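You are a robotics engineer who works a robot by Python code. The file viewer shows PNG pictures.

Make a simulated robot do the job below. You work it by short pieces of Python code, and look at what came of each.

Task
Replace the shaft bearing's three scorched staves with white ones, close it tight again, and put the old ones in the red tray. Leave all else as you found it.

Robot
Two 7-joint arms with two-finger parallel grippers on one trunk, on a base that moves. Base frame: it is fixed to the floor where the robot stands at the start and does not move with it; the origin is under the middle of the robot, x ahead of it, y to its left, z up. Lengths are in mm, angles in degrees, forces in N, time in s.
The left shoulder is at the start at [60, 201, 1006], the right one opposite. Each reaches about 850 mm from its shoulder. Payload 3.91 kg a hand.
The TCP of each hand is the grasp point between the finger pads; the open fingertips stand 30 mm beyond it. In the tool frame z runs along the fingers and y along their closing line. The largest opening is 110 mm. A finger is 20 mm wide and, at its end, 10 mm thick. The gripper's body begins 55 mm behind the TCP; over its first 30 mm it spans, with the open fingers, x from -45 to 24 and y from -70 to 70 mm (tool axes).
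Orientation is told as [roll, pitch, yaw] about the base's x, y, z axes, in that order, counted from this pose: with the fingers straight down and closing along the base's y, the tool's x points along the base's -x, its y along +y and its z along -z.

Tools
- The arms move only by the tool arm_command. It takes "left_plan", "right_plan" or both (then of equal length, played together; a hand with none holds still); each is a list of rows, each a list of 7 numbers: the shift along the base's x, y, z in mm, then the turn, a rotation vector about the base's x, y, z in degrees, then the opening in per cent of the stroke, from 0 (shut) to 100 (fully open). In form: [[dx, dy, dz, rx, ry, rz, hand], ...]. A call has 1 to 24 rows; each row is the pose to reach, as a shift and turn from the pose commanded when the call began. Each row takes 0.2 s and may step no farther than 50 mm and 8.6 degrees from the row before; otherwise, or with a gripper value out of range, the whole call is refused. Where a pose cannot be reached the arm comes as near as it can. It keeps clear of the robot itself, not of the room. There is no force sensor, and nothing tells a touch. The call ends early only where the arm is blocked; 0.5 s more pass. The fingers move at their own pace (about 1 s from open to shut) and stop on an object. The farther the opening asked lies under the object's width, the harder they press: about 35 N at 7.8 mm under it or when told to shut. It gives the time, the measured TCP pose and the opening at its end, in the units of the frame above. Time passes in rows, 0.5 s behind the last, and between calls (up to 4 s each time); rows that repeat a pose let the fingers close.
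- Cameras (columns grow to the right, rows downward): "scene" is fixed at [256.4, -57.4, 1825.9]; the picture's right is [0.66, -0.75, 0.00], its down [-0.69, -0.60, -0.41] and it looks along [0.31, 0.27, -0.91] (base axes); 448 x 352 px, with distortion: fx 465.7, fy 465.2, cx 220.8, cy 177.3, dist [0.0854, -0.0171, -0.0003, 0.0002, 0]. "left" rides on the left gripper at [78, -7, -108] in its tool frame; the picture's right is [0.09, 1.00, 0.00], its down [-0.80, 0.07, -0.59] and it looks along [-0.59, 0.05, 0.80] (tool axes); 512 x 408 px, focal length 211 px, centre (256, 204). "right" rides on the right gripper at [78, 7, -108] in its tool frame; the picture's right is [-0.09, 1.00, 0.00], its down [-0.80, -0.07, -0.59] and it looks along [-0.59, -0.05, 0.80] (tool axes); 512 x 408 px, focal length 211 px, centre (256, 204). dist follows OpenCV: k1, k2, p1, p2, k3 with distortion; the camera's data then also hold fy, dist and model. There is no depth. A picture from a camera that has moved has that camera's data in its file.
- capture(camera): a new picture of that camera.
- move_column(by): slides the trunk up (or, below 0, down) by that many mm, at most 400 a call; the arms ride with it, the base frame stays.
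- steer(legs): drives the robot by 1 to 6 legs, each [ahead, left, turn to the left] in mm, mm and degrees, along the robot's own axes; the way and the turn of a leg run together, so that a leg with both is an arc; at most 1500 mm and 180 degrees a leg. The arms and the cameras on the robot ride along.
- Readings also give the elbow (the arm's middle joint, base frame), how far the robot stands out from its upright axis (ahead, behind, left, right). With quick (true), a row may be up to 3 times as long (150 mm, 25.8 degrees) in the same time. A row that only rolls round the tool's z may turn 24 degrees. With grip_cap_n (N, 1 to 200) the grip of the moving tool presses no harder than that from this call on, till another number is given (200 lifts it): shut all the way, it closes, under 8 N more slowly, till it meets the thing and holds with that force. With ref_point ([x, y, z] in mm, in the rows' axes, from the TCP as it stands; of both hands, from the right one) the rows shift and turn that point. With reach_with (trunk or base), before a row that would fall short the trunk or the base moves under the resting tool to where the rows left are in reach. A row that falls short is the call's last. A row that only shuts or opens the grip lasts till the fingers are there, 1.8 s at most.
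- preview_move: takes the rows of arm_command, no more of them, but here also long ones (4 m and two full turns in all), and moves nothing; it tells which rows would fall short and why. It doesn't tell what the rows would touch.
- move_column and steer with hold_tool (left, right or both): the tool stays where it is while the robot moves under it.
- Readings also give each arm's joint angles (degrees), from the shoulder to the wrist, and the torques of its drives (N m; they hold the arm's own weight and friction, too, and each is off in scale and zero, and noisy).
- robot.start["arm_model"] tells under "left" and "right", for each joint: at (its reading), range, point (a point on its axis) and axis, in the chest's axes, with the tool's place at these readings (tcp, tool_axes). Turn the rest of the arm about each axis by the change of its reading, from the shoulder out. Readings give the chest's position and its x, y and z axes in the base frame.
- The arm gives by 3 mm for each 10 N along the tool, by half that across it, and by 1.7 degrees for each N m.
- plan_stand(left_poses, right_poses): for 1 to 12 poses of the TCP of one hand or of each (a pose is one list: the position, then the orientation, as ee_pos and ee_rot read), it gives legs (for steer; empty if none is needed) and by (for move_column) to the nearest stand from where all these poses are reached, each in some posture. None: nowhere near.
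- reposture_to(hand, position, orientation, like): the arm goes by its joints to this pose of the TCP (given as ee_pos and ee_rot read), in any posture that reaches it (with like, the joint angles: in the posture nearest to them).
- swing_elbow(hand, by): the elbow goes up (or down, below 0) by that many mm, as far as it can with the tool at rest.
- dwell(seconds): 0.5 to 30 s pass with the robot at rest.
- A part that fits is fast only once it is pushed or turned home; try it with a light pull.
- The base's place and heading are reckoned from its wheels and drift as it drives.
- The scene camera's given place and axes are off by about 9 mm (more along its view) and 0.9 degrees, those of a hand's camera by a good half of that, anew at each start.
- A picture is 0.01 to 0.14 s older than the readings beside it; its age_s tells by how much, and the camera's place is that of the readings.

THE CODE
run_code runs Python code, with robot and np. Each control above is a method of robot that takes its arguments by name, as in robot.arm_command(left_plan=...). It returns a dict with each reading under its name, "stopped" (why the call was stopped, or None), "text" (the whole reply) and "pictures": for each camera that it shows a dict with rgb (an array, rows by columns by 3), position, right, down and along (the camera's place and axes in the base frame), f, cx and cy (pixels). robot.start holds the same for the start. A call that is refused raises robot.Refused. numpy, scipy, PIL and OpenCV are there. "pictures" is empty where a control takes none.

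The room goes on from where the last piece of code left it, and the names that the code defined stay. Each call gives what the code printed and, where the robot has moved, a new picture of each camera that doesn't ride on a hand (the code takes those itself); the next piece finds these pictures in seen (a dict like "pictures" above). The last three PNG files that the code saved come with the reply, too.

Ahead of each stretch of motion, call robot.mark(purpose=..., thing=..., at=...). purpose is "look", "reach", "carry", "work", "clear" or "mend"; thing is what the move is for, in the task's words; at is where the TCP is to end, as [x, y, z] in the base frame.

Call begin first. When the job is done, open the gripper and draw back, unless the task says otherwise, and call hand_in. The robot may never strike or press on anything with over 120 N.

Request:
begin()

```text
The code runs in /workdir/runs/start0.
t: 0.0
left_ee_pos: [365.2, 365.2, 1112.8]
left_ee_rot: [0.1, 0.1, -0.1]
left_gripper_width: 110.3
left_joint angles: [4.2, -0.7, -4.3, 88.5, -19.9, 89.2, -8.7]
left_joint torques: [-2.55, -6.25, 2.92, -5.68, 0.02, 0.04, 0.02]
left_elbow: [58.2, 314.7, 1323.9]
right_ee_pos: [308.4, 25.4, 1121.7]
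right_ee_rot: [0.0, 0.1, 0.1]
right_gripper_width: 110.0
right_joint angles: [-54.2, 18.8, -2.2, 89.2, -11.5, 88.1, 54.1]
right_joint torques: [-3.19, -5.78, 1.2, -8.4, 0.0, -0.04, 0.01]
right_elbow: [123.7, -227.0, 1336.1]
trunk travel left (down, up): [-450.0, 140.0]
robot x, y, heading: [-2.9, -1.3, 0.0]
stands out: [411.0, 287.0, 435.0, 297.0]
chest position: [1.9, 0.2, 1005.7]
chest axes: [[1.0, 0.0, -0.0011], [0.0, 1.0, -0.0008], [0.0011, 0.0008, 1.0]]
at 0 s; pictures: scene
```

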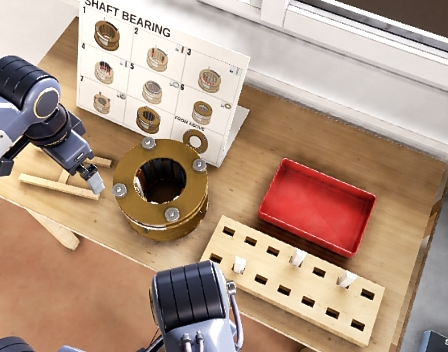

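```python
from PIL import Image
import cv2, json
print(robot.start.keys())
print(robot.start['text'])
print(json.dumps(robot.start['arm_model']))
P={}
for c in ['scene','left','right']:
    r=robot.capture(camera=c)
    p=r['pictures'][c]; P[c]=p
    print(c,{k:v for k,v in p.items() if k!='rgb'})
    im=Image.fromarray(p['rgb']); im.resize((im.width*3,im.height*3),Image.LANCZOS).save(c+'0.png')
```

```text
dict_keys(['stopped', 'text', 't', 'left_ee_pos', 'left_ee_rot', 'left_gripper_width', 'left_joint angles', 'left_joint torques', 'left_elbow', 'right_ee_pos', 'right_ee_rot', 'right_gripper_width', 'right_joint angles', 'right_joint torques', 'right_elbow', 'trunk travel left (down, up)', 'robot x, y, heading', 'stands out', 'chest position', 'chest axes', 'pictures', 'arm_model'])
t: 0.0
left_ee_pos: [365.2, 365.2, 1112.8]
left_ee_rot: [0.1, 0.1, -0.1]
left_gripper_width: 110.3
left_joint angles: [4.2, -0.7, -4.3, 88.5, -19.9, 89.2, -8.7]
left_joint torques: [-2.55, -6.25, 2.92, -5.68, 0.02, 0.04, 0.02]
left_elbow: [58.2, 314.7, 1323.9]
right_ee_pos: [308.4, 25.4, 1121.7]
right_ee_rot: [0.0, 0.1, 0.1]
right_gripper_width: 110.0
right_joint angles: [-54.2, 18.8, -2.2, 89.2, -11.5, 88.1, 54.1]
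right_joint torques: [-3.19, -5.78, 1.2, -8.4, 0.0, -0.04, 0.01]
right_elbow: [123.7, -227.0, 1336.1]
trunk travel left (down, up): [-450.0, 140.0]
robot x, y, heading: [-2.9, -1.3, 0.0]
stands out: [411.0, 287.0, 435.0, 297.0]
chest position: [1.9, 0.2, 1005.7]
chest axes: [[1.0, 0.0, -0.0011], [0.0, 1.0, -0.0008], [0.0011, 0.0008, 1.0]]
{"left": {"at": [4.18, -0.69, -4.32, 88.48, -19.88, 89.17, -8.73], "range": [[-129.0, 129.0], [-84.0, 118.0], [-147.0, 147.0], [2.0, 152.0], [-164.0, 164.0], [-115.0, 115.0], [-172.0, 172.0]], "point": [[59.1, 145.5, -150.8], [58.9, 200.6, 0.4], [57.6, 235.2, 95.7], [54.5, 316.0, 318.1], [153.2, 331.1, 316.8], [362.9, 363.4, 314.0], [362.9, 363.4, 244.0]], "axis": [[-0.001, 0.3422, 0.9397], [-0.0725, 0.9371, -0.3413], [0.013, -0.3413, -0.9399], [-0.1474, 0.929, -0.3394], [-0.9883, -0.152, 0.0133], [-0.152, 0.9884, 0.0007], [-0.001, -0.0008, 1.0]], "slides": [false, false, false, false, false, false, false], "tcp": [363.1, 363.6, 109.0], "tool_axes": [[-1.0, -0.0001, -0.001], [-0.0001, 1.0, 0.0008], [0.001, 0.0008, -1.0]]}, "right": {"at": [-54.2, 18.82, -2.16, 89.21, -11.48, 88.07, 54.07], "range": [[-129.0, 129.0], [-84.0, 118.0], [-147.0, 147.0], [2.0, 152.0], [-164.0, 164.0], [-115.0, 115.0], [-172.0, 172.0]], "point": [[59.1, -146.9, -151.0], [58.9, -202.2, 0.1], [77.9, -210.3, 99.4], [122.3, -229.1, 331.0], [180.9, -148.3, 327.8], [305.3, 23.4, 320.9], [305.4, 23.5, 250.9]], "axis": [[0.001, 0.3436, -0.9391], [-0.8113, 0.5493, 0.2001], [0.1876, -0.0796, 0.979], [-0.7899, 0.5803, 0.1985], [0.5865, 0.8093, -0.0325], [-0.8098, 0.5867, -0.0003], [0.001, 0.0009, -1.0]], "slides": [false, false, false, false, false, false, false], "tcp": [305.5, 23.6, 115.9], "tool_axes": [[-1.0, 0.0, -0.001], [0.0, 1.0, 0.0009], [0.001, 0.0009, -1.0]]}}
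scene {'position': array([ 256.4,  -57.4, 1825.9]), 'right': array([ 0.6591, -0.7521,  0.    ]), 'down': array([-0.6861, -0.6013, -0.4095]), 'along': array([ 0.308 ,  0.2699, -0.9123]), 'f': 465.7, 'cx': 220.8, 'cy': 177.3, 'fy': 465.2, 'dist': array([ 0.0854, -0.0171, -0.0003,  0.0002,  0.    ]), 'model': 'radial', 'age_s': 0.104}
left {'position': array([ 288. ,  358.7, 1222.2]), 'right': array([-0.0868,  0.9962, -0.001 ]), 'down': array([0.8027, 0.0705, 0.5922]), 'along': array([ 0.5901,  0.0507, -0.8058]), 'f': 211.2, 'cx': 256.0, 'cy': 204.0, 'age_s': 0.102}
right {'position': array([ 230.3,   33.3, 1227.6]), 'right': array([ 0.0871,  0.9962, -0.0021]), 'down': array([ 0.8024, -0.0689,  0.5928]), 'along': array([ 0.5905, -0.0533, -0.8053]), 'f': 211.2, 'cx': 256.0, 'cy': 204.0, 'age_s': 0.118}
at 0 s; pictures: scene0.png, left0.png, right0.png
```

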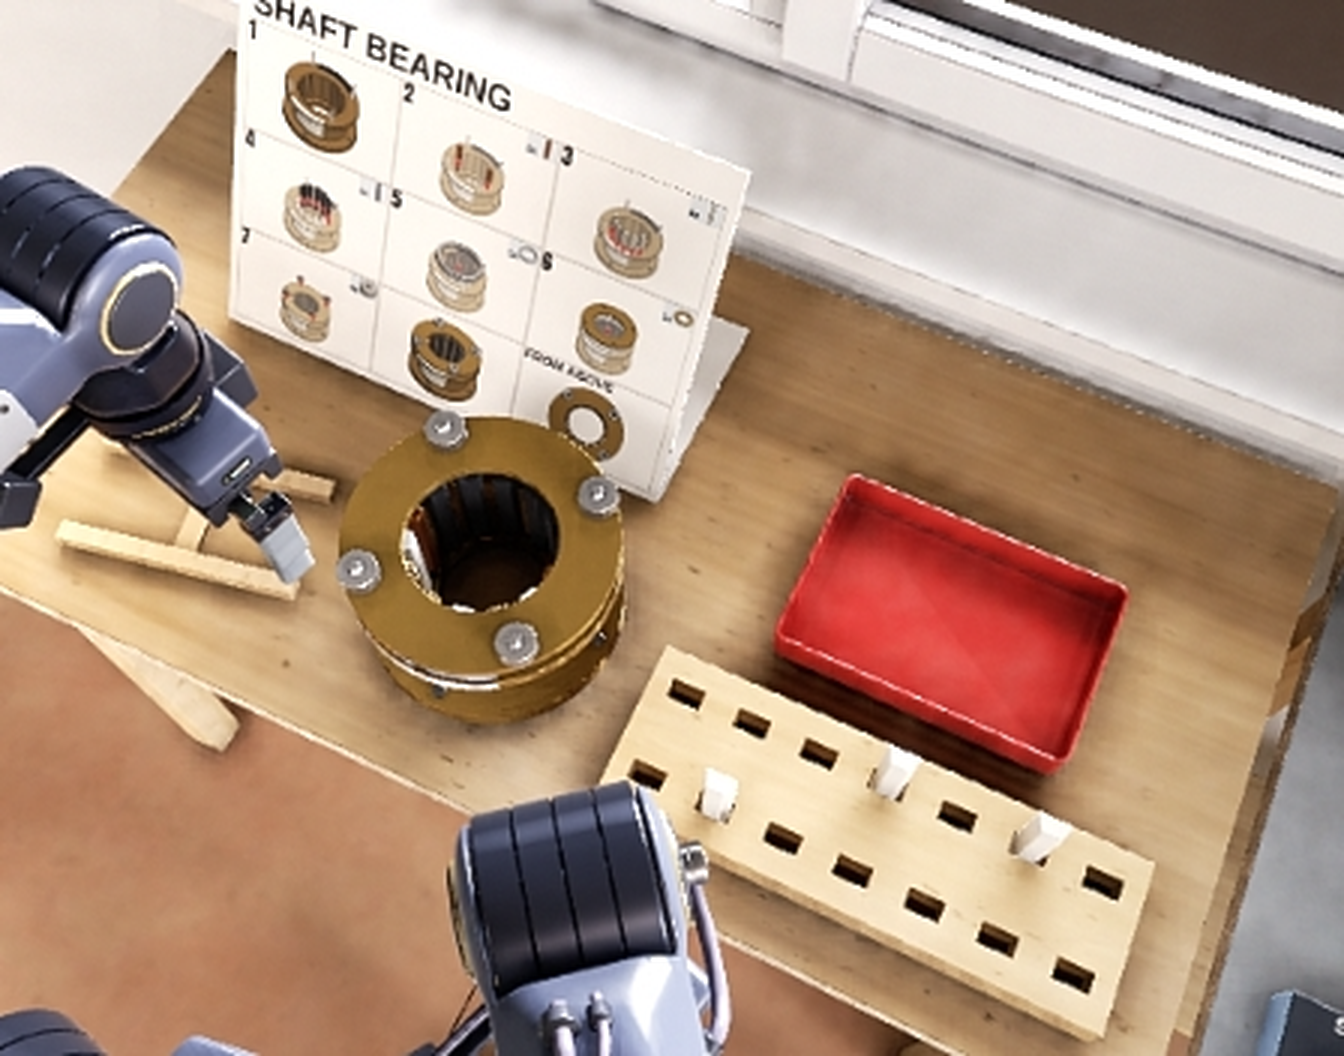

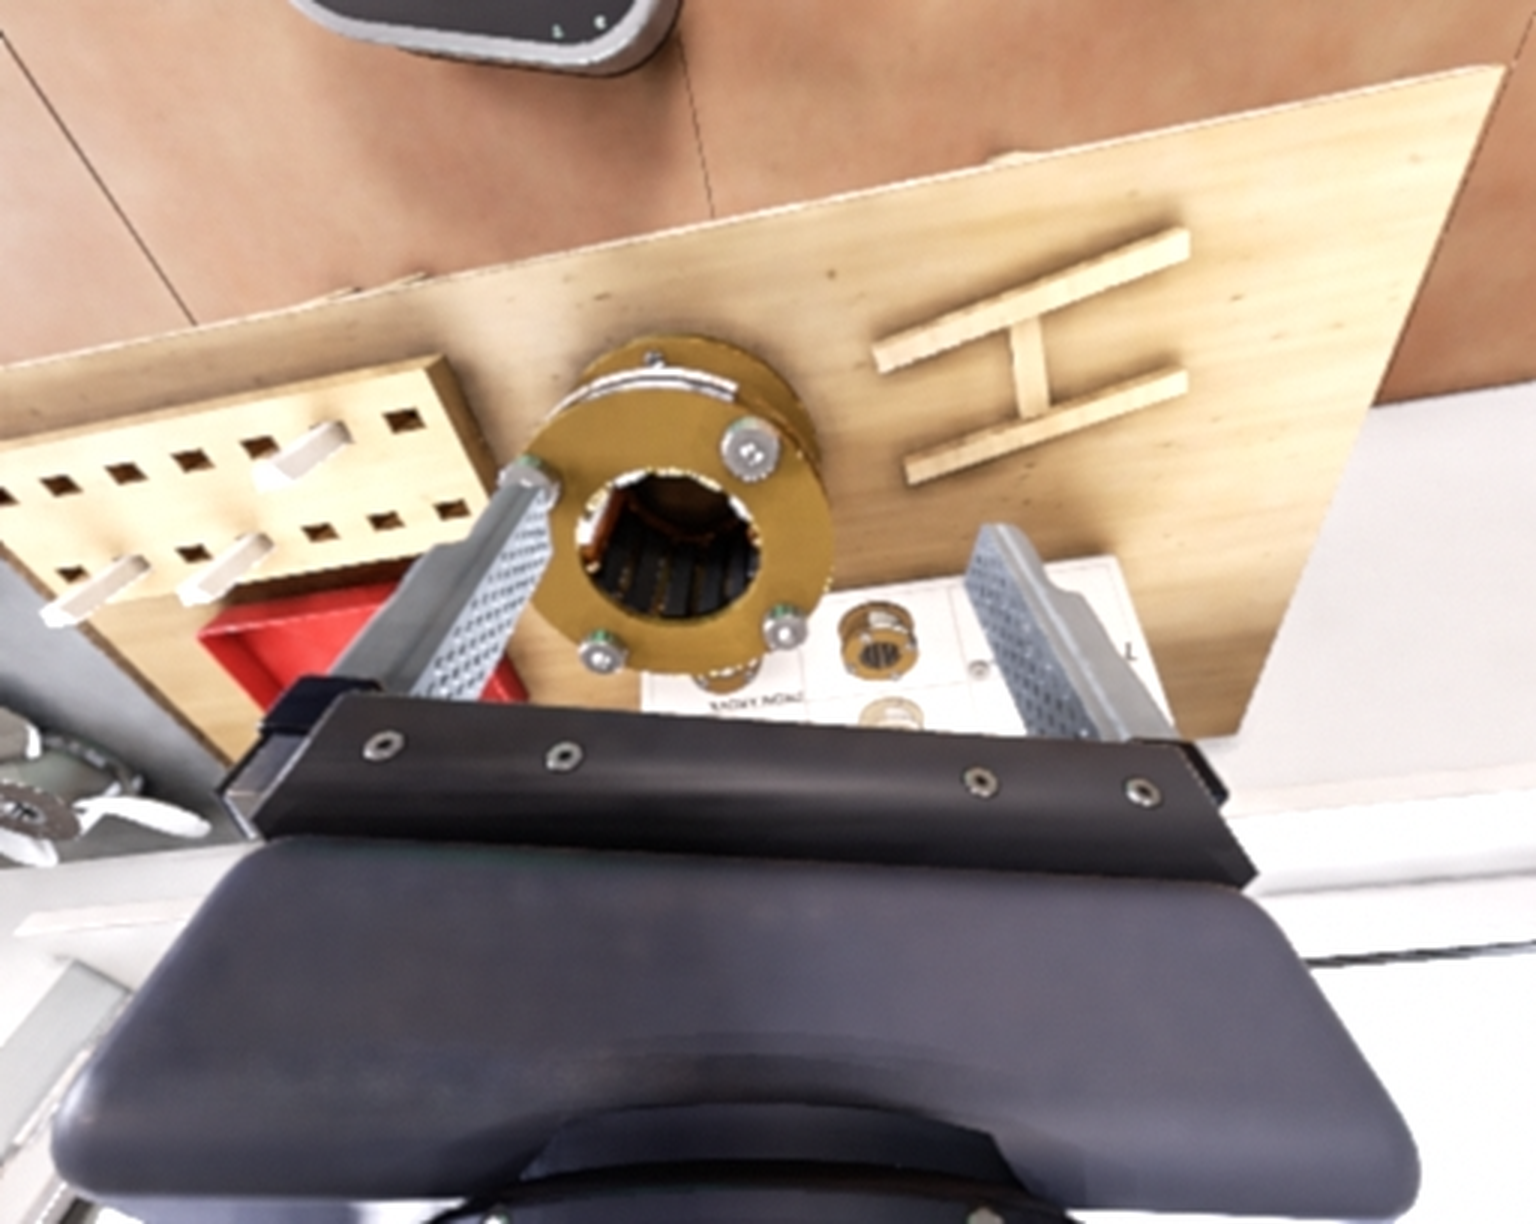

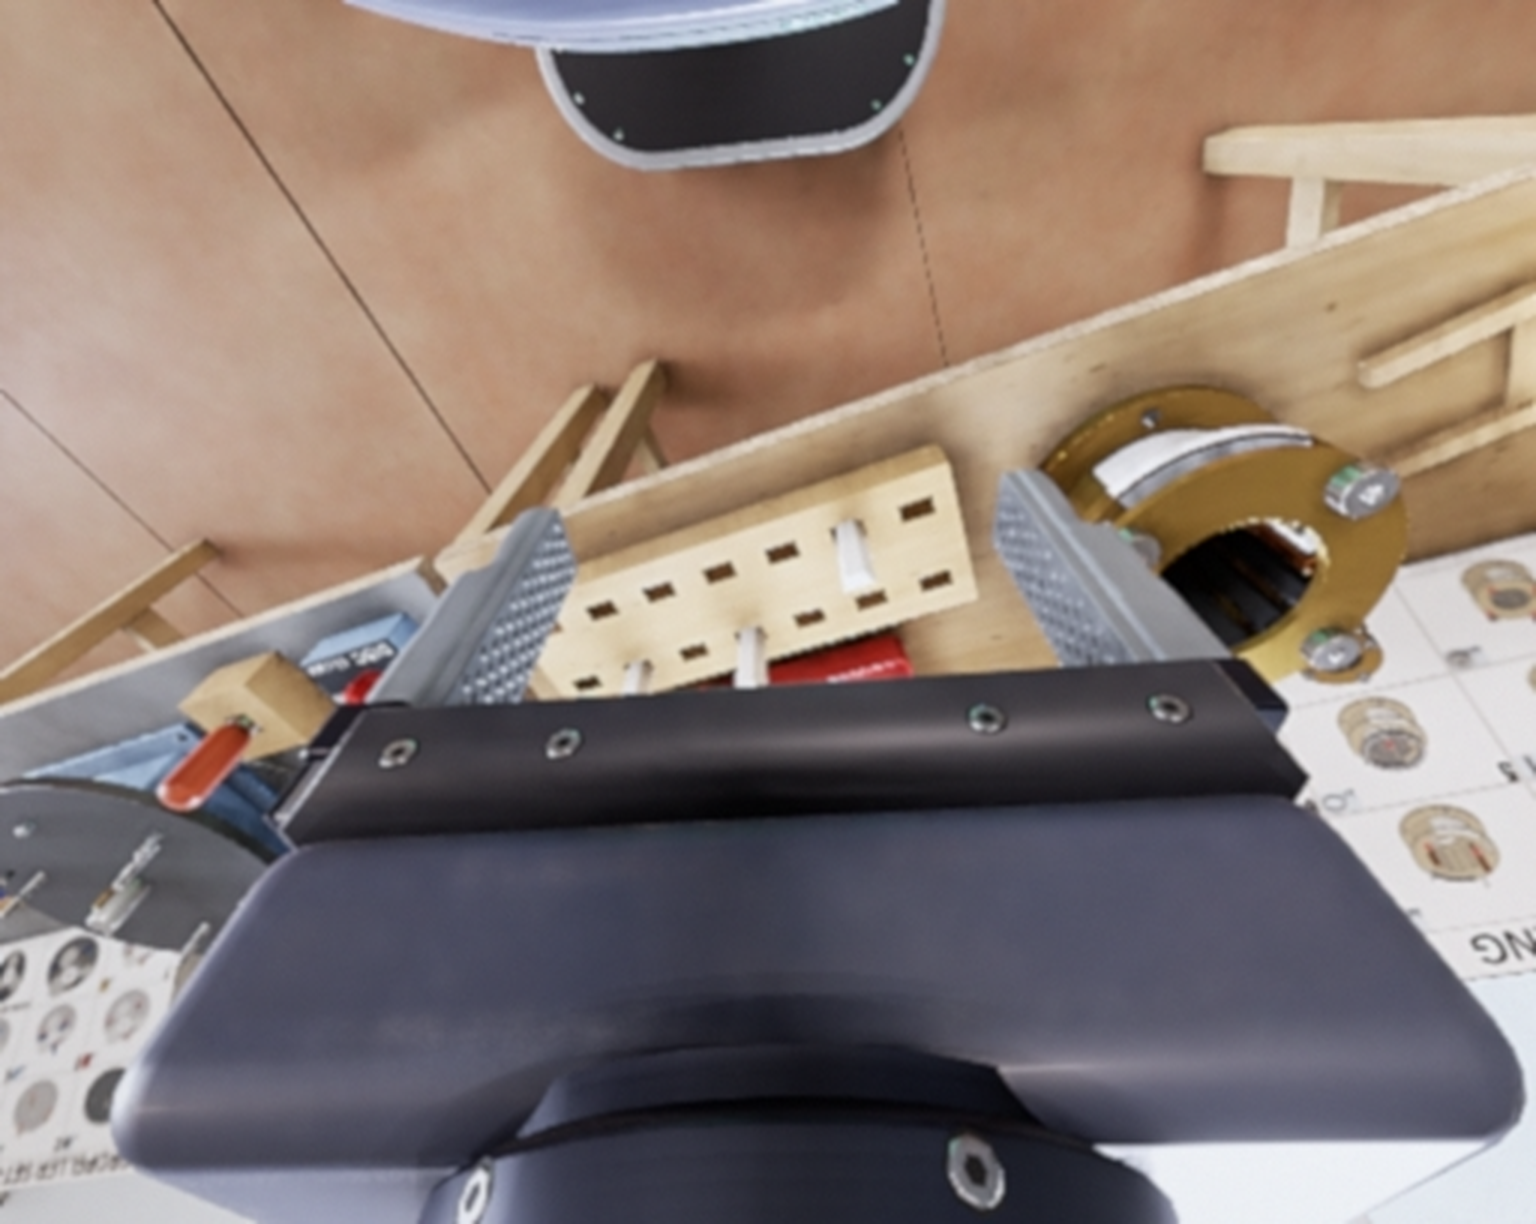

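```python
def crop(p,box,s,name,rot=0):
    rgb=p['rgb'] if isinstance(p,dict) else p
    im=Image.fromarray(rgb).crop(box); im=im.resize((int(im.width*s),int(im.height*s)),Image.BICUBIC)
    if rot: im=im.rotate(rot,expand=True)
    im.save(name); return im
crop(P['scene'],(70,0,260,170),8,'a.png')
crop(P['scene'],(100,125,220,250),10,'b.png')
crop(P['right'],(400,170,512,330),8,'c.png',180)
```

```text
at 0 s; pictures: a.png, b.png, c.png
```

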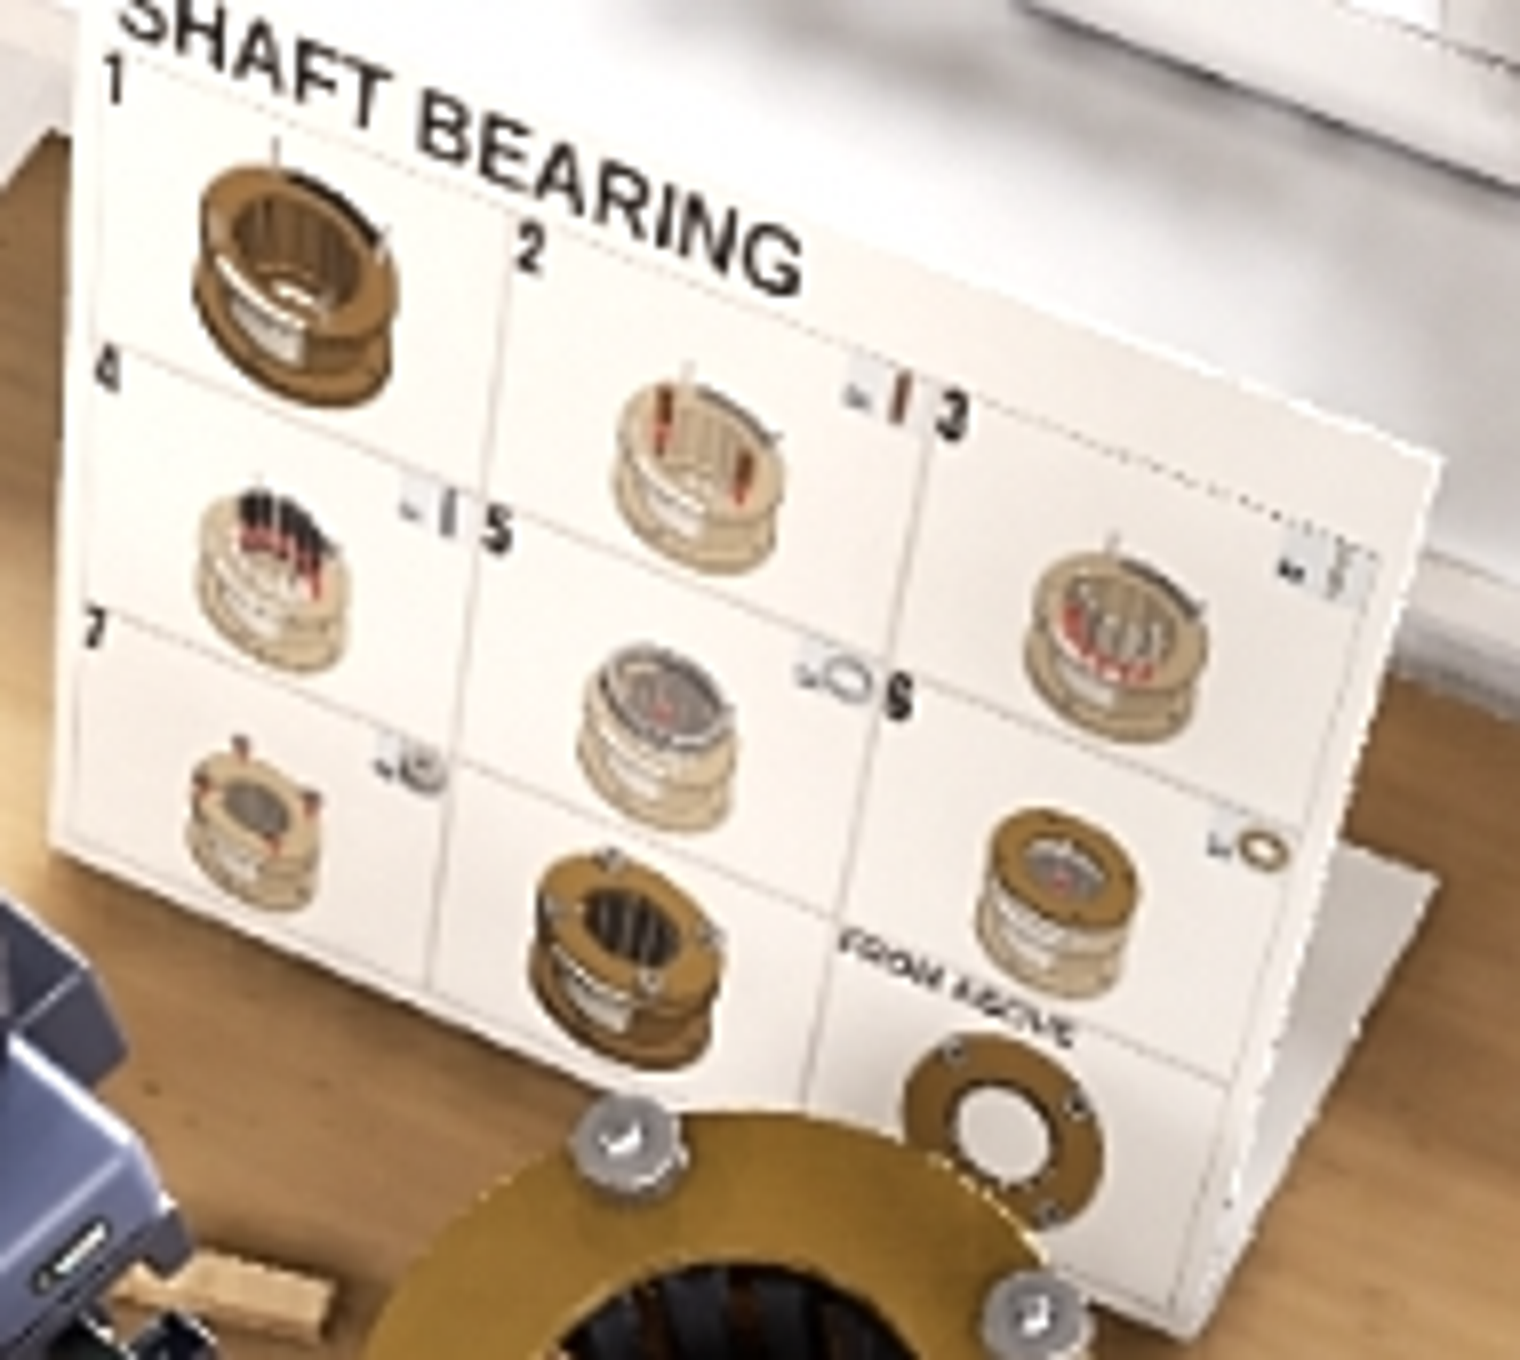

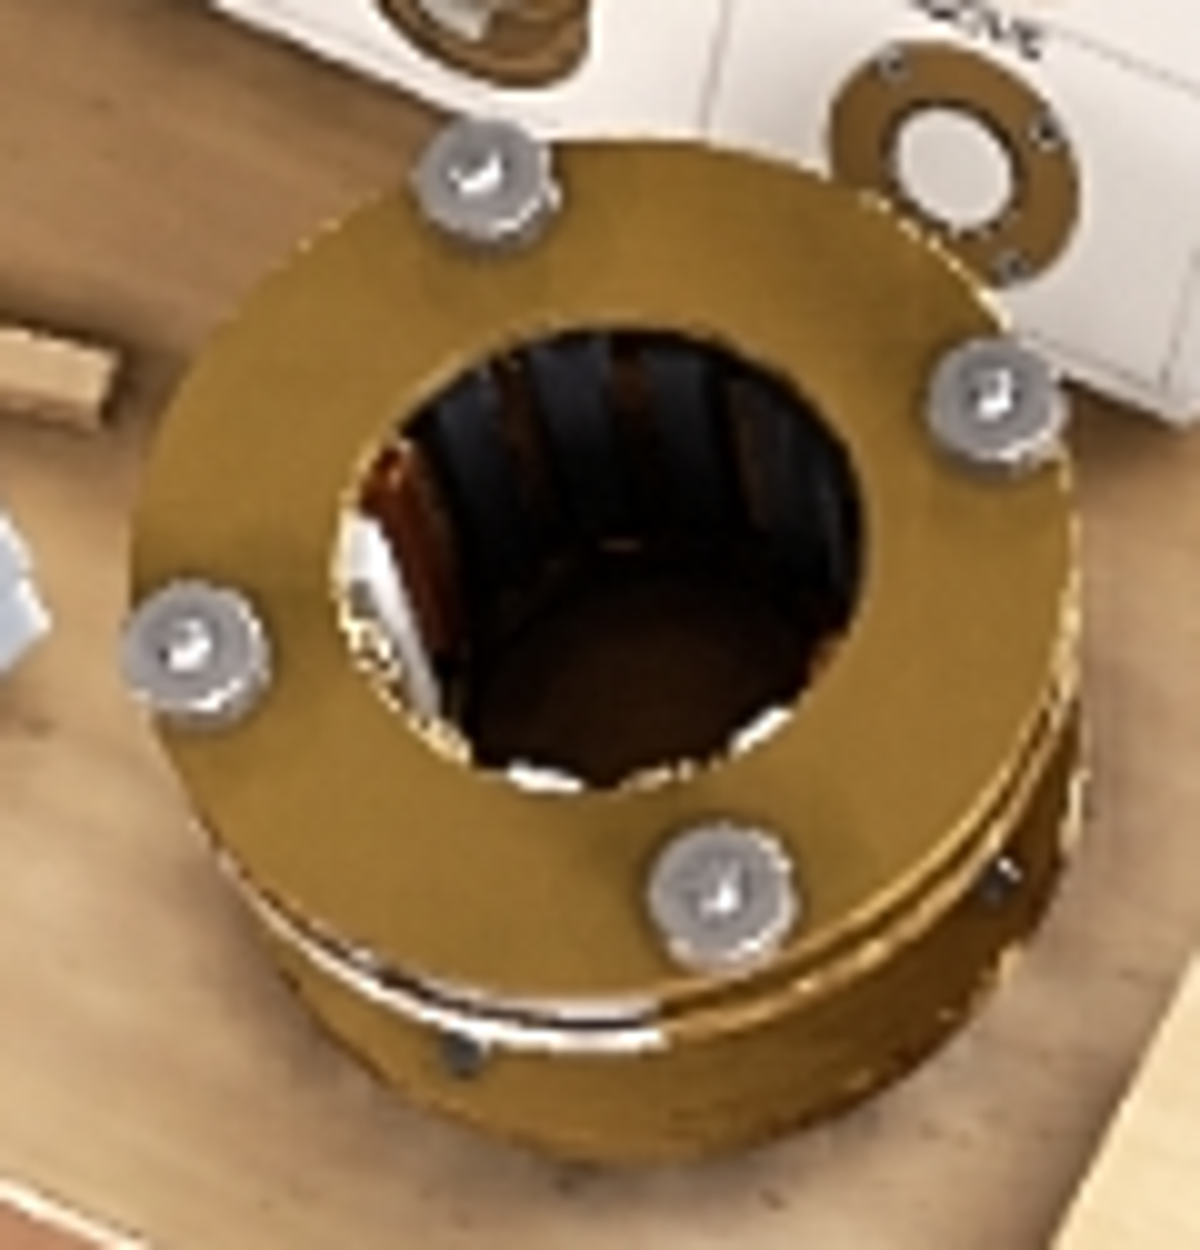

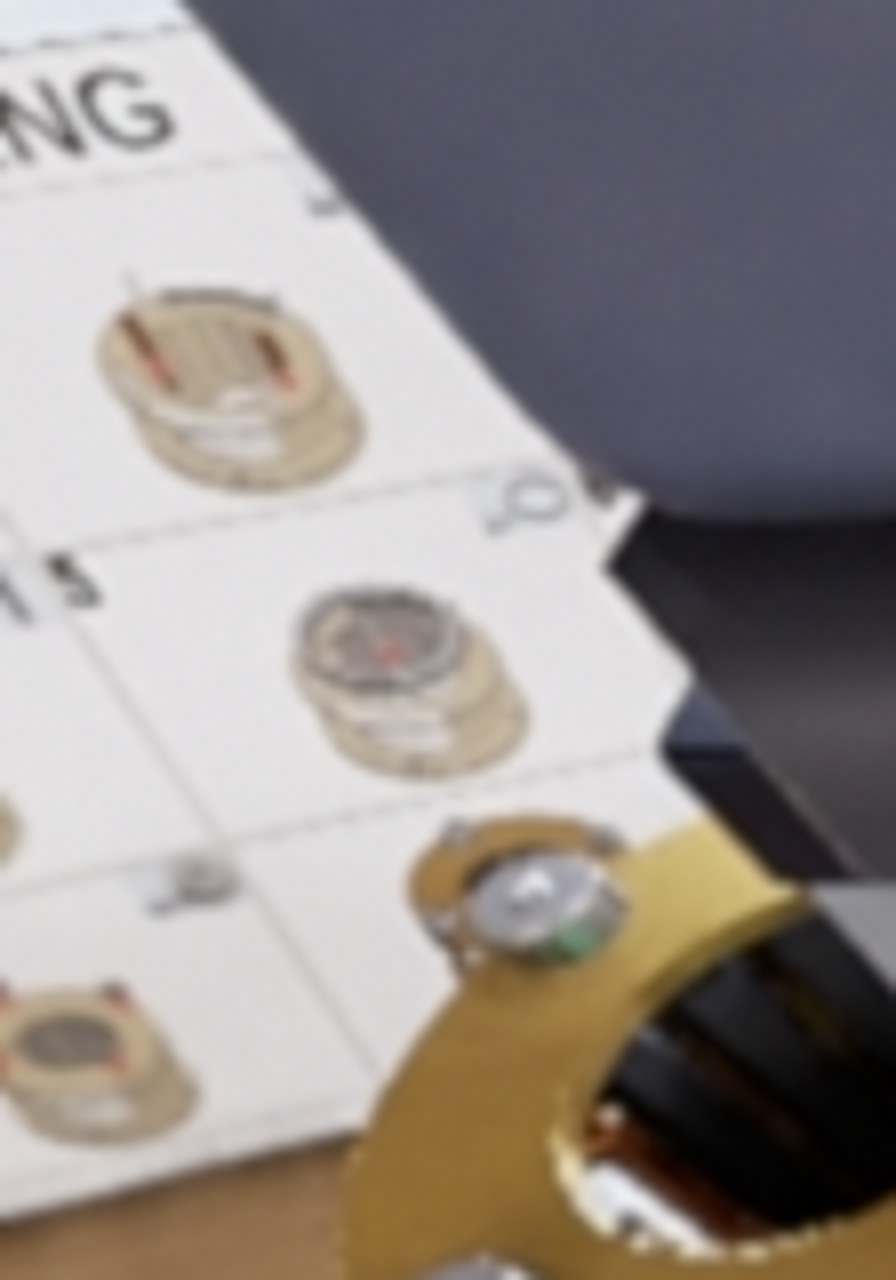

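```python
def ray(p,u,v):
    fx=p['f']; fy=p.get('fy',fx)
    if 'dist' in p:
        K=np.array([[fx,0,p['cx']],[0,fy,p['cy']],[0,0,1]])
        x,y=cv2.undistortPoints(np.array([[[u,v]]],float),K,np.array(p['dist']))[0,0]
    else: x,y=(u-p['cx'])/fx,(v-p['cy'])/fy
    d=np.array(p['along'])+x*np.array(p['right'])+y*np.array(p['down'])
    return np.array(p['position'],float),d/np.linalg.norm(d)
def proj(p,X):
    X=np.atleast_2d(np.array(X,float))-p['position']
    z=X@p['along']; x=X@p['right']/z; y=X@p['down']/z
    if 'dist' in p:
        k1,k2,p1,p2,k3=p['dist']; r2=x*x+y*y; s=1+k1*r2+k2*r2*r2+k3*r2**3
        x,y=x*s+2*p1*x*y+p2*(r2+2*x*x),y*s+p1*(r2+2*y*y)+2*p2*x*y
    return np.stack([p['f']*x+p['cx'],p.get('fy',p['f'])*y+p['cy']],1)
def onz(p,u,v,z):
    o,d=ray(p,u,v); return o+d*(z-o[2])/d[2]
def tri(obs):
    A=np.zeros((3,3));b=np.zeros(3)
    for p,u,v in obs:
        o,d=ray(p,u,v);M=np.eye(3)-np.outer(d,d);A+=M;b+=M@o
    X=np.linalg.solve(A,b)
    return X,[np.round(proj(p,X)[0]-[u,v],1) for p,u,v in obs]
np.set_printoptions(precision=1,suppress=True,linewidth=160)
crop(P['left'],(160,100,290,235),10,'a.png')
crop(P['right'],(340,115,480,235),10,'b.png')
crop(P['left'],(0,105,175,225),8,'c.png')
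```

```text
at 0 s; pictures: a.png, b.png, c.png
```

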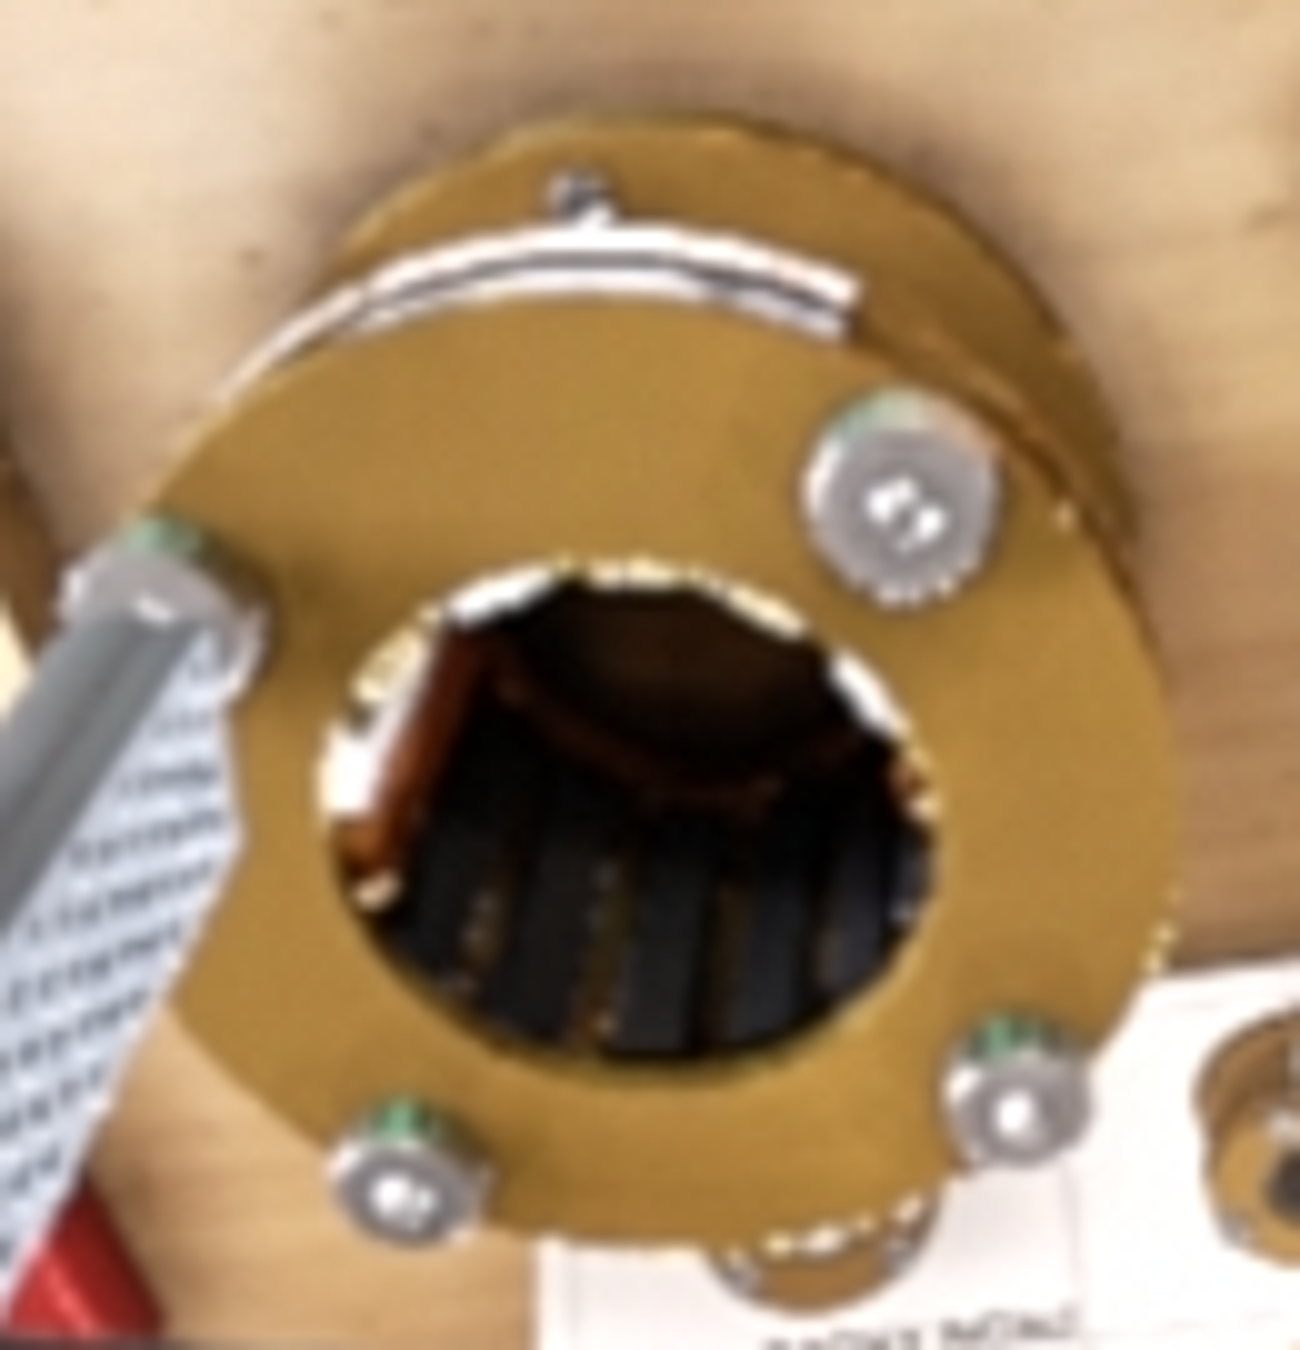

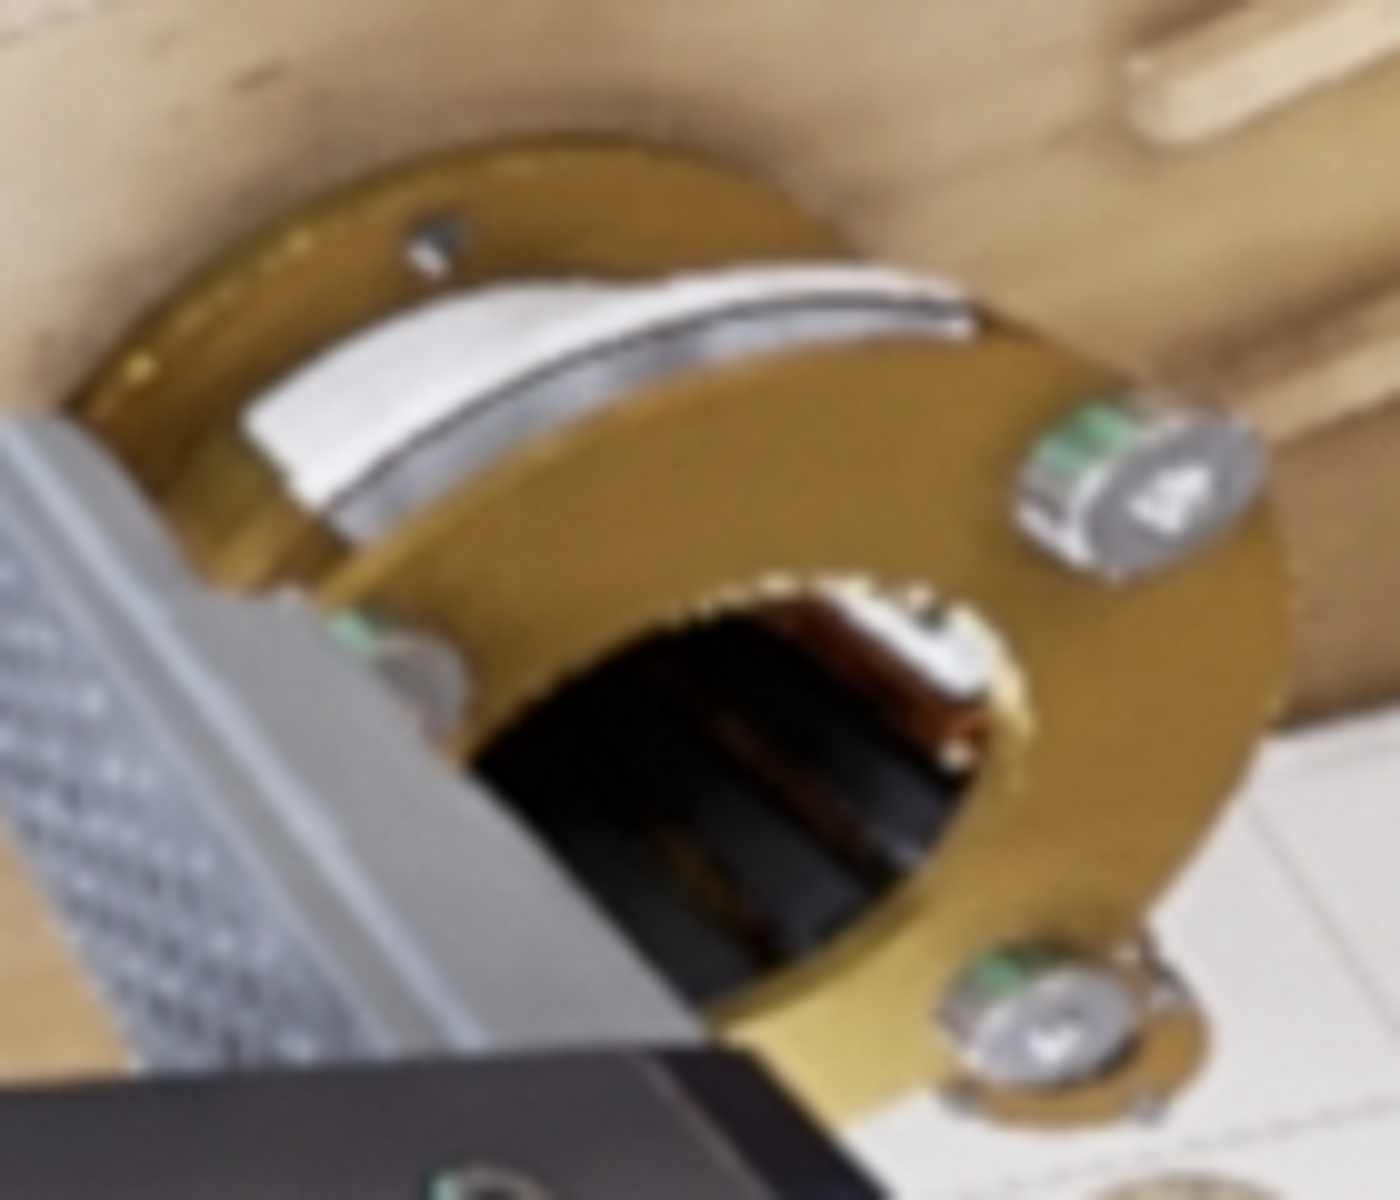

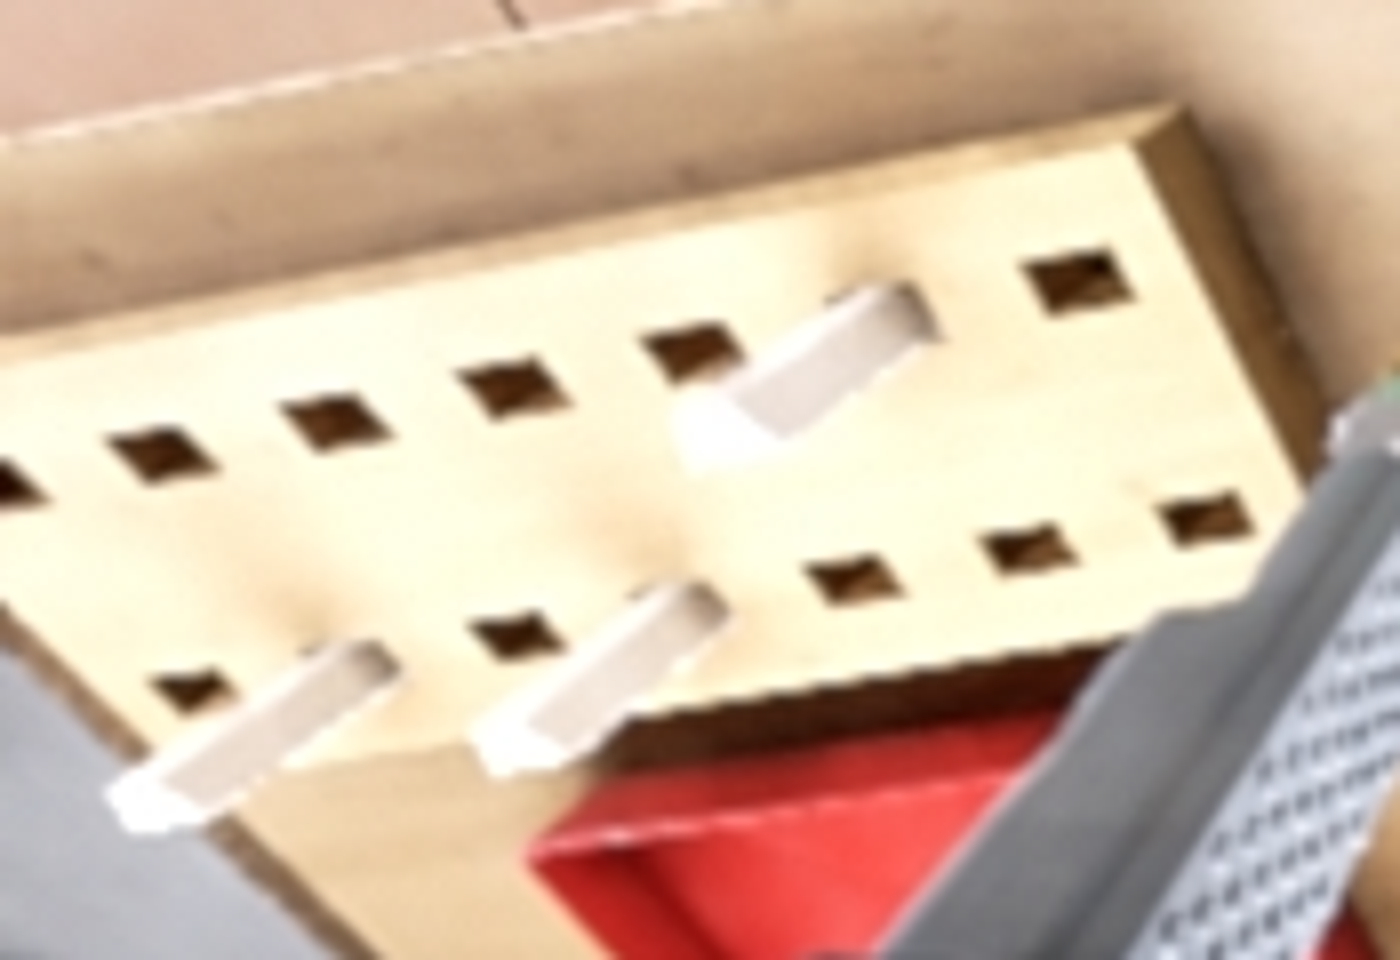

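```python
S,L,R=P['scene'],P['left'],P['right']
print('NL',tri([(S,118.5,189.3),(L,250.3,151.0),(R,457.2,164.5)]), tri([(L,250.3,151.0),(R,457.2,164.5)]))
print('FL',tri([(S,148.0,142.0),(L,261.7,210.7),(R,445.5,218.0)]), tri([(L,261.7,210.7),(R,445.5,218.0)]))
print('FR',tri([(S,199.0,164.2),(L,200.3,219.3)]))
print('NR',tri([(S,171.5,213.8),(L,175.7,161.5)]))
print('bolt',tri([(S,146,230),(L,218,119.5),(R,383.5,139.5)]))
# rack holes
print('h near 1',tri([(S,647/3-.5,775/3-.5),(L,1078/8,105+283/8),(R,917/3,509/3)]))
print('h far 1',tri([(S,685/3-.5,693/3-.5),(L,1205/8,105+520/8),(R,935/3,580/3)]))
print('h far 2',tri([(S,751/3-.5,722/3-.5),(L,1028/8,105+548/8),(R,871/3,600/3)]))
print('h far 3',tri([(S,819/3-.5,752/3-.5),(L,853/8,105+580/8),(R,809/3,618/3)]))
print('h far 5',tri([(S,957/3-.5,816/3-.5),(L,518/8,105+636/8),(R,693/3,652/3)]))
print('h far 7',tri([(S,1102/3-.5,882/3-.5),(L,193/8,105+692/8),(R,586/3,683/3)]))
print('h near 3',tri([(S,783/3-.5,838/3-.5),(L,693/8,105+352/8),(R,782/3,552/3)]))
print('h near 6',tri([(S,997/3-.5,939/3-.5),(L,162/8,105+455/8),(R,601/3,610/3)]))
print('knot',tri([(S,287/3-.5,663/3-.5),(L,831/3,273/3),(R,1331/3,306/3)]))
print('rest end',tri([(S,296/3-.5,587/3-.5),(L,880/3,362/3),(R,1375/3,376/3)]))
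crop(S,(190,205,400,350),7,'a.png')
crop(L,(280,60,410,175),10,'b.png')
crop(R,(170,140,335,240),9,'c.png')
```

```text
NL (array([411.7, 358.9, 904.4]), [array([ 3.9, -2.5]), array([-0.8, -4. ]), array([ 4.5, -1.8])]) (array([420.2, 361. , 896.8]), [array([ 0.2, -0.7]), array([-0.2,  0.7])])
FL (array([530.1, 389.6, 907. ]), [array([ 3.1, -0.6]), array([-0.4, -1.5]), array([ 4.2, -0.8])]) (array([539.8, 391.5, 898.7]), [array([ 0. , -0.1]), array([-0. ,  0.1])])
FR (array([560.4, 272.4, 909.2]), [array([ 0. , -1.3]), array([-0.8, -1.2])])
NR (array([441.2, 239.8, 904.9]), [array([ 0.7, -2.4]), array([-1.3, -3. ])])
bolt (array([402. , 290.9, 787.3]), [array([ 3.5, -2.9]), array([-1.3, -2.6]), array([ 2.6, -2.8])])
h near 1 (array([452.8, 125.5, 803.6]), [array([ 2. , -2.7]), array([-1.8, -2.4]), array([ 0.9, -1.4])])
h far 1 (array([517.6, 144.2, 804.7]), [array([ 1.9, -1.8]), array([-1.4, -1.7]), array([ 1.5, -1. ])])
h far 2 (array([532.7,  92.7, 803.9]), [array([ 1.5, -1.8]), array([-1.5, -1.1]), array([ 1. , -1.2])])
h far 3 (array([548. ,  40.5, 803. ]), [array([ 1.1, -1.8]), array([-1.4, -1.1]), array([ 0.6, -0.9])])
h far 5 (array([577.4, -63.7, 801.3]), [array([ 0.6, -2. ]), array([-1.3, -0.7]), array([ 0., -1.])])
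h far 7 (array([ 606.6, -167.9,  800.8]), [array([ 0.1, -1.9]), array([-0.8, -0.5]), array([-0.4, -0.6])])
h near 3 (array([481.8,  21.5, 802.8]), [array([ 1.1, -2.6]), array([-1.6, -1.6]), array([ 0.1, -1.2])])
h near 6 (array([ 526.7, -134.8,  800. ]), [array([ 0.5, -2.7]), array([-1.3, -1.1]), array([-0.6, -1. ])])
knot (array([343.8, 403.8, 765.2]), [array([ 4.5, -2.6]), array([ 0.2, -3.6]), array([ 3.5, -3. ])])
rest end (array([390.3, 441.3, 780.2]), [array([ 3.8, -2.8]), array([-0.3, -3.9]), array([ 3.2, -1.8])])
at 0 s; pictures: a.png, b.png, c.png
```

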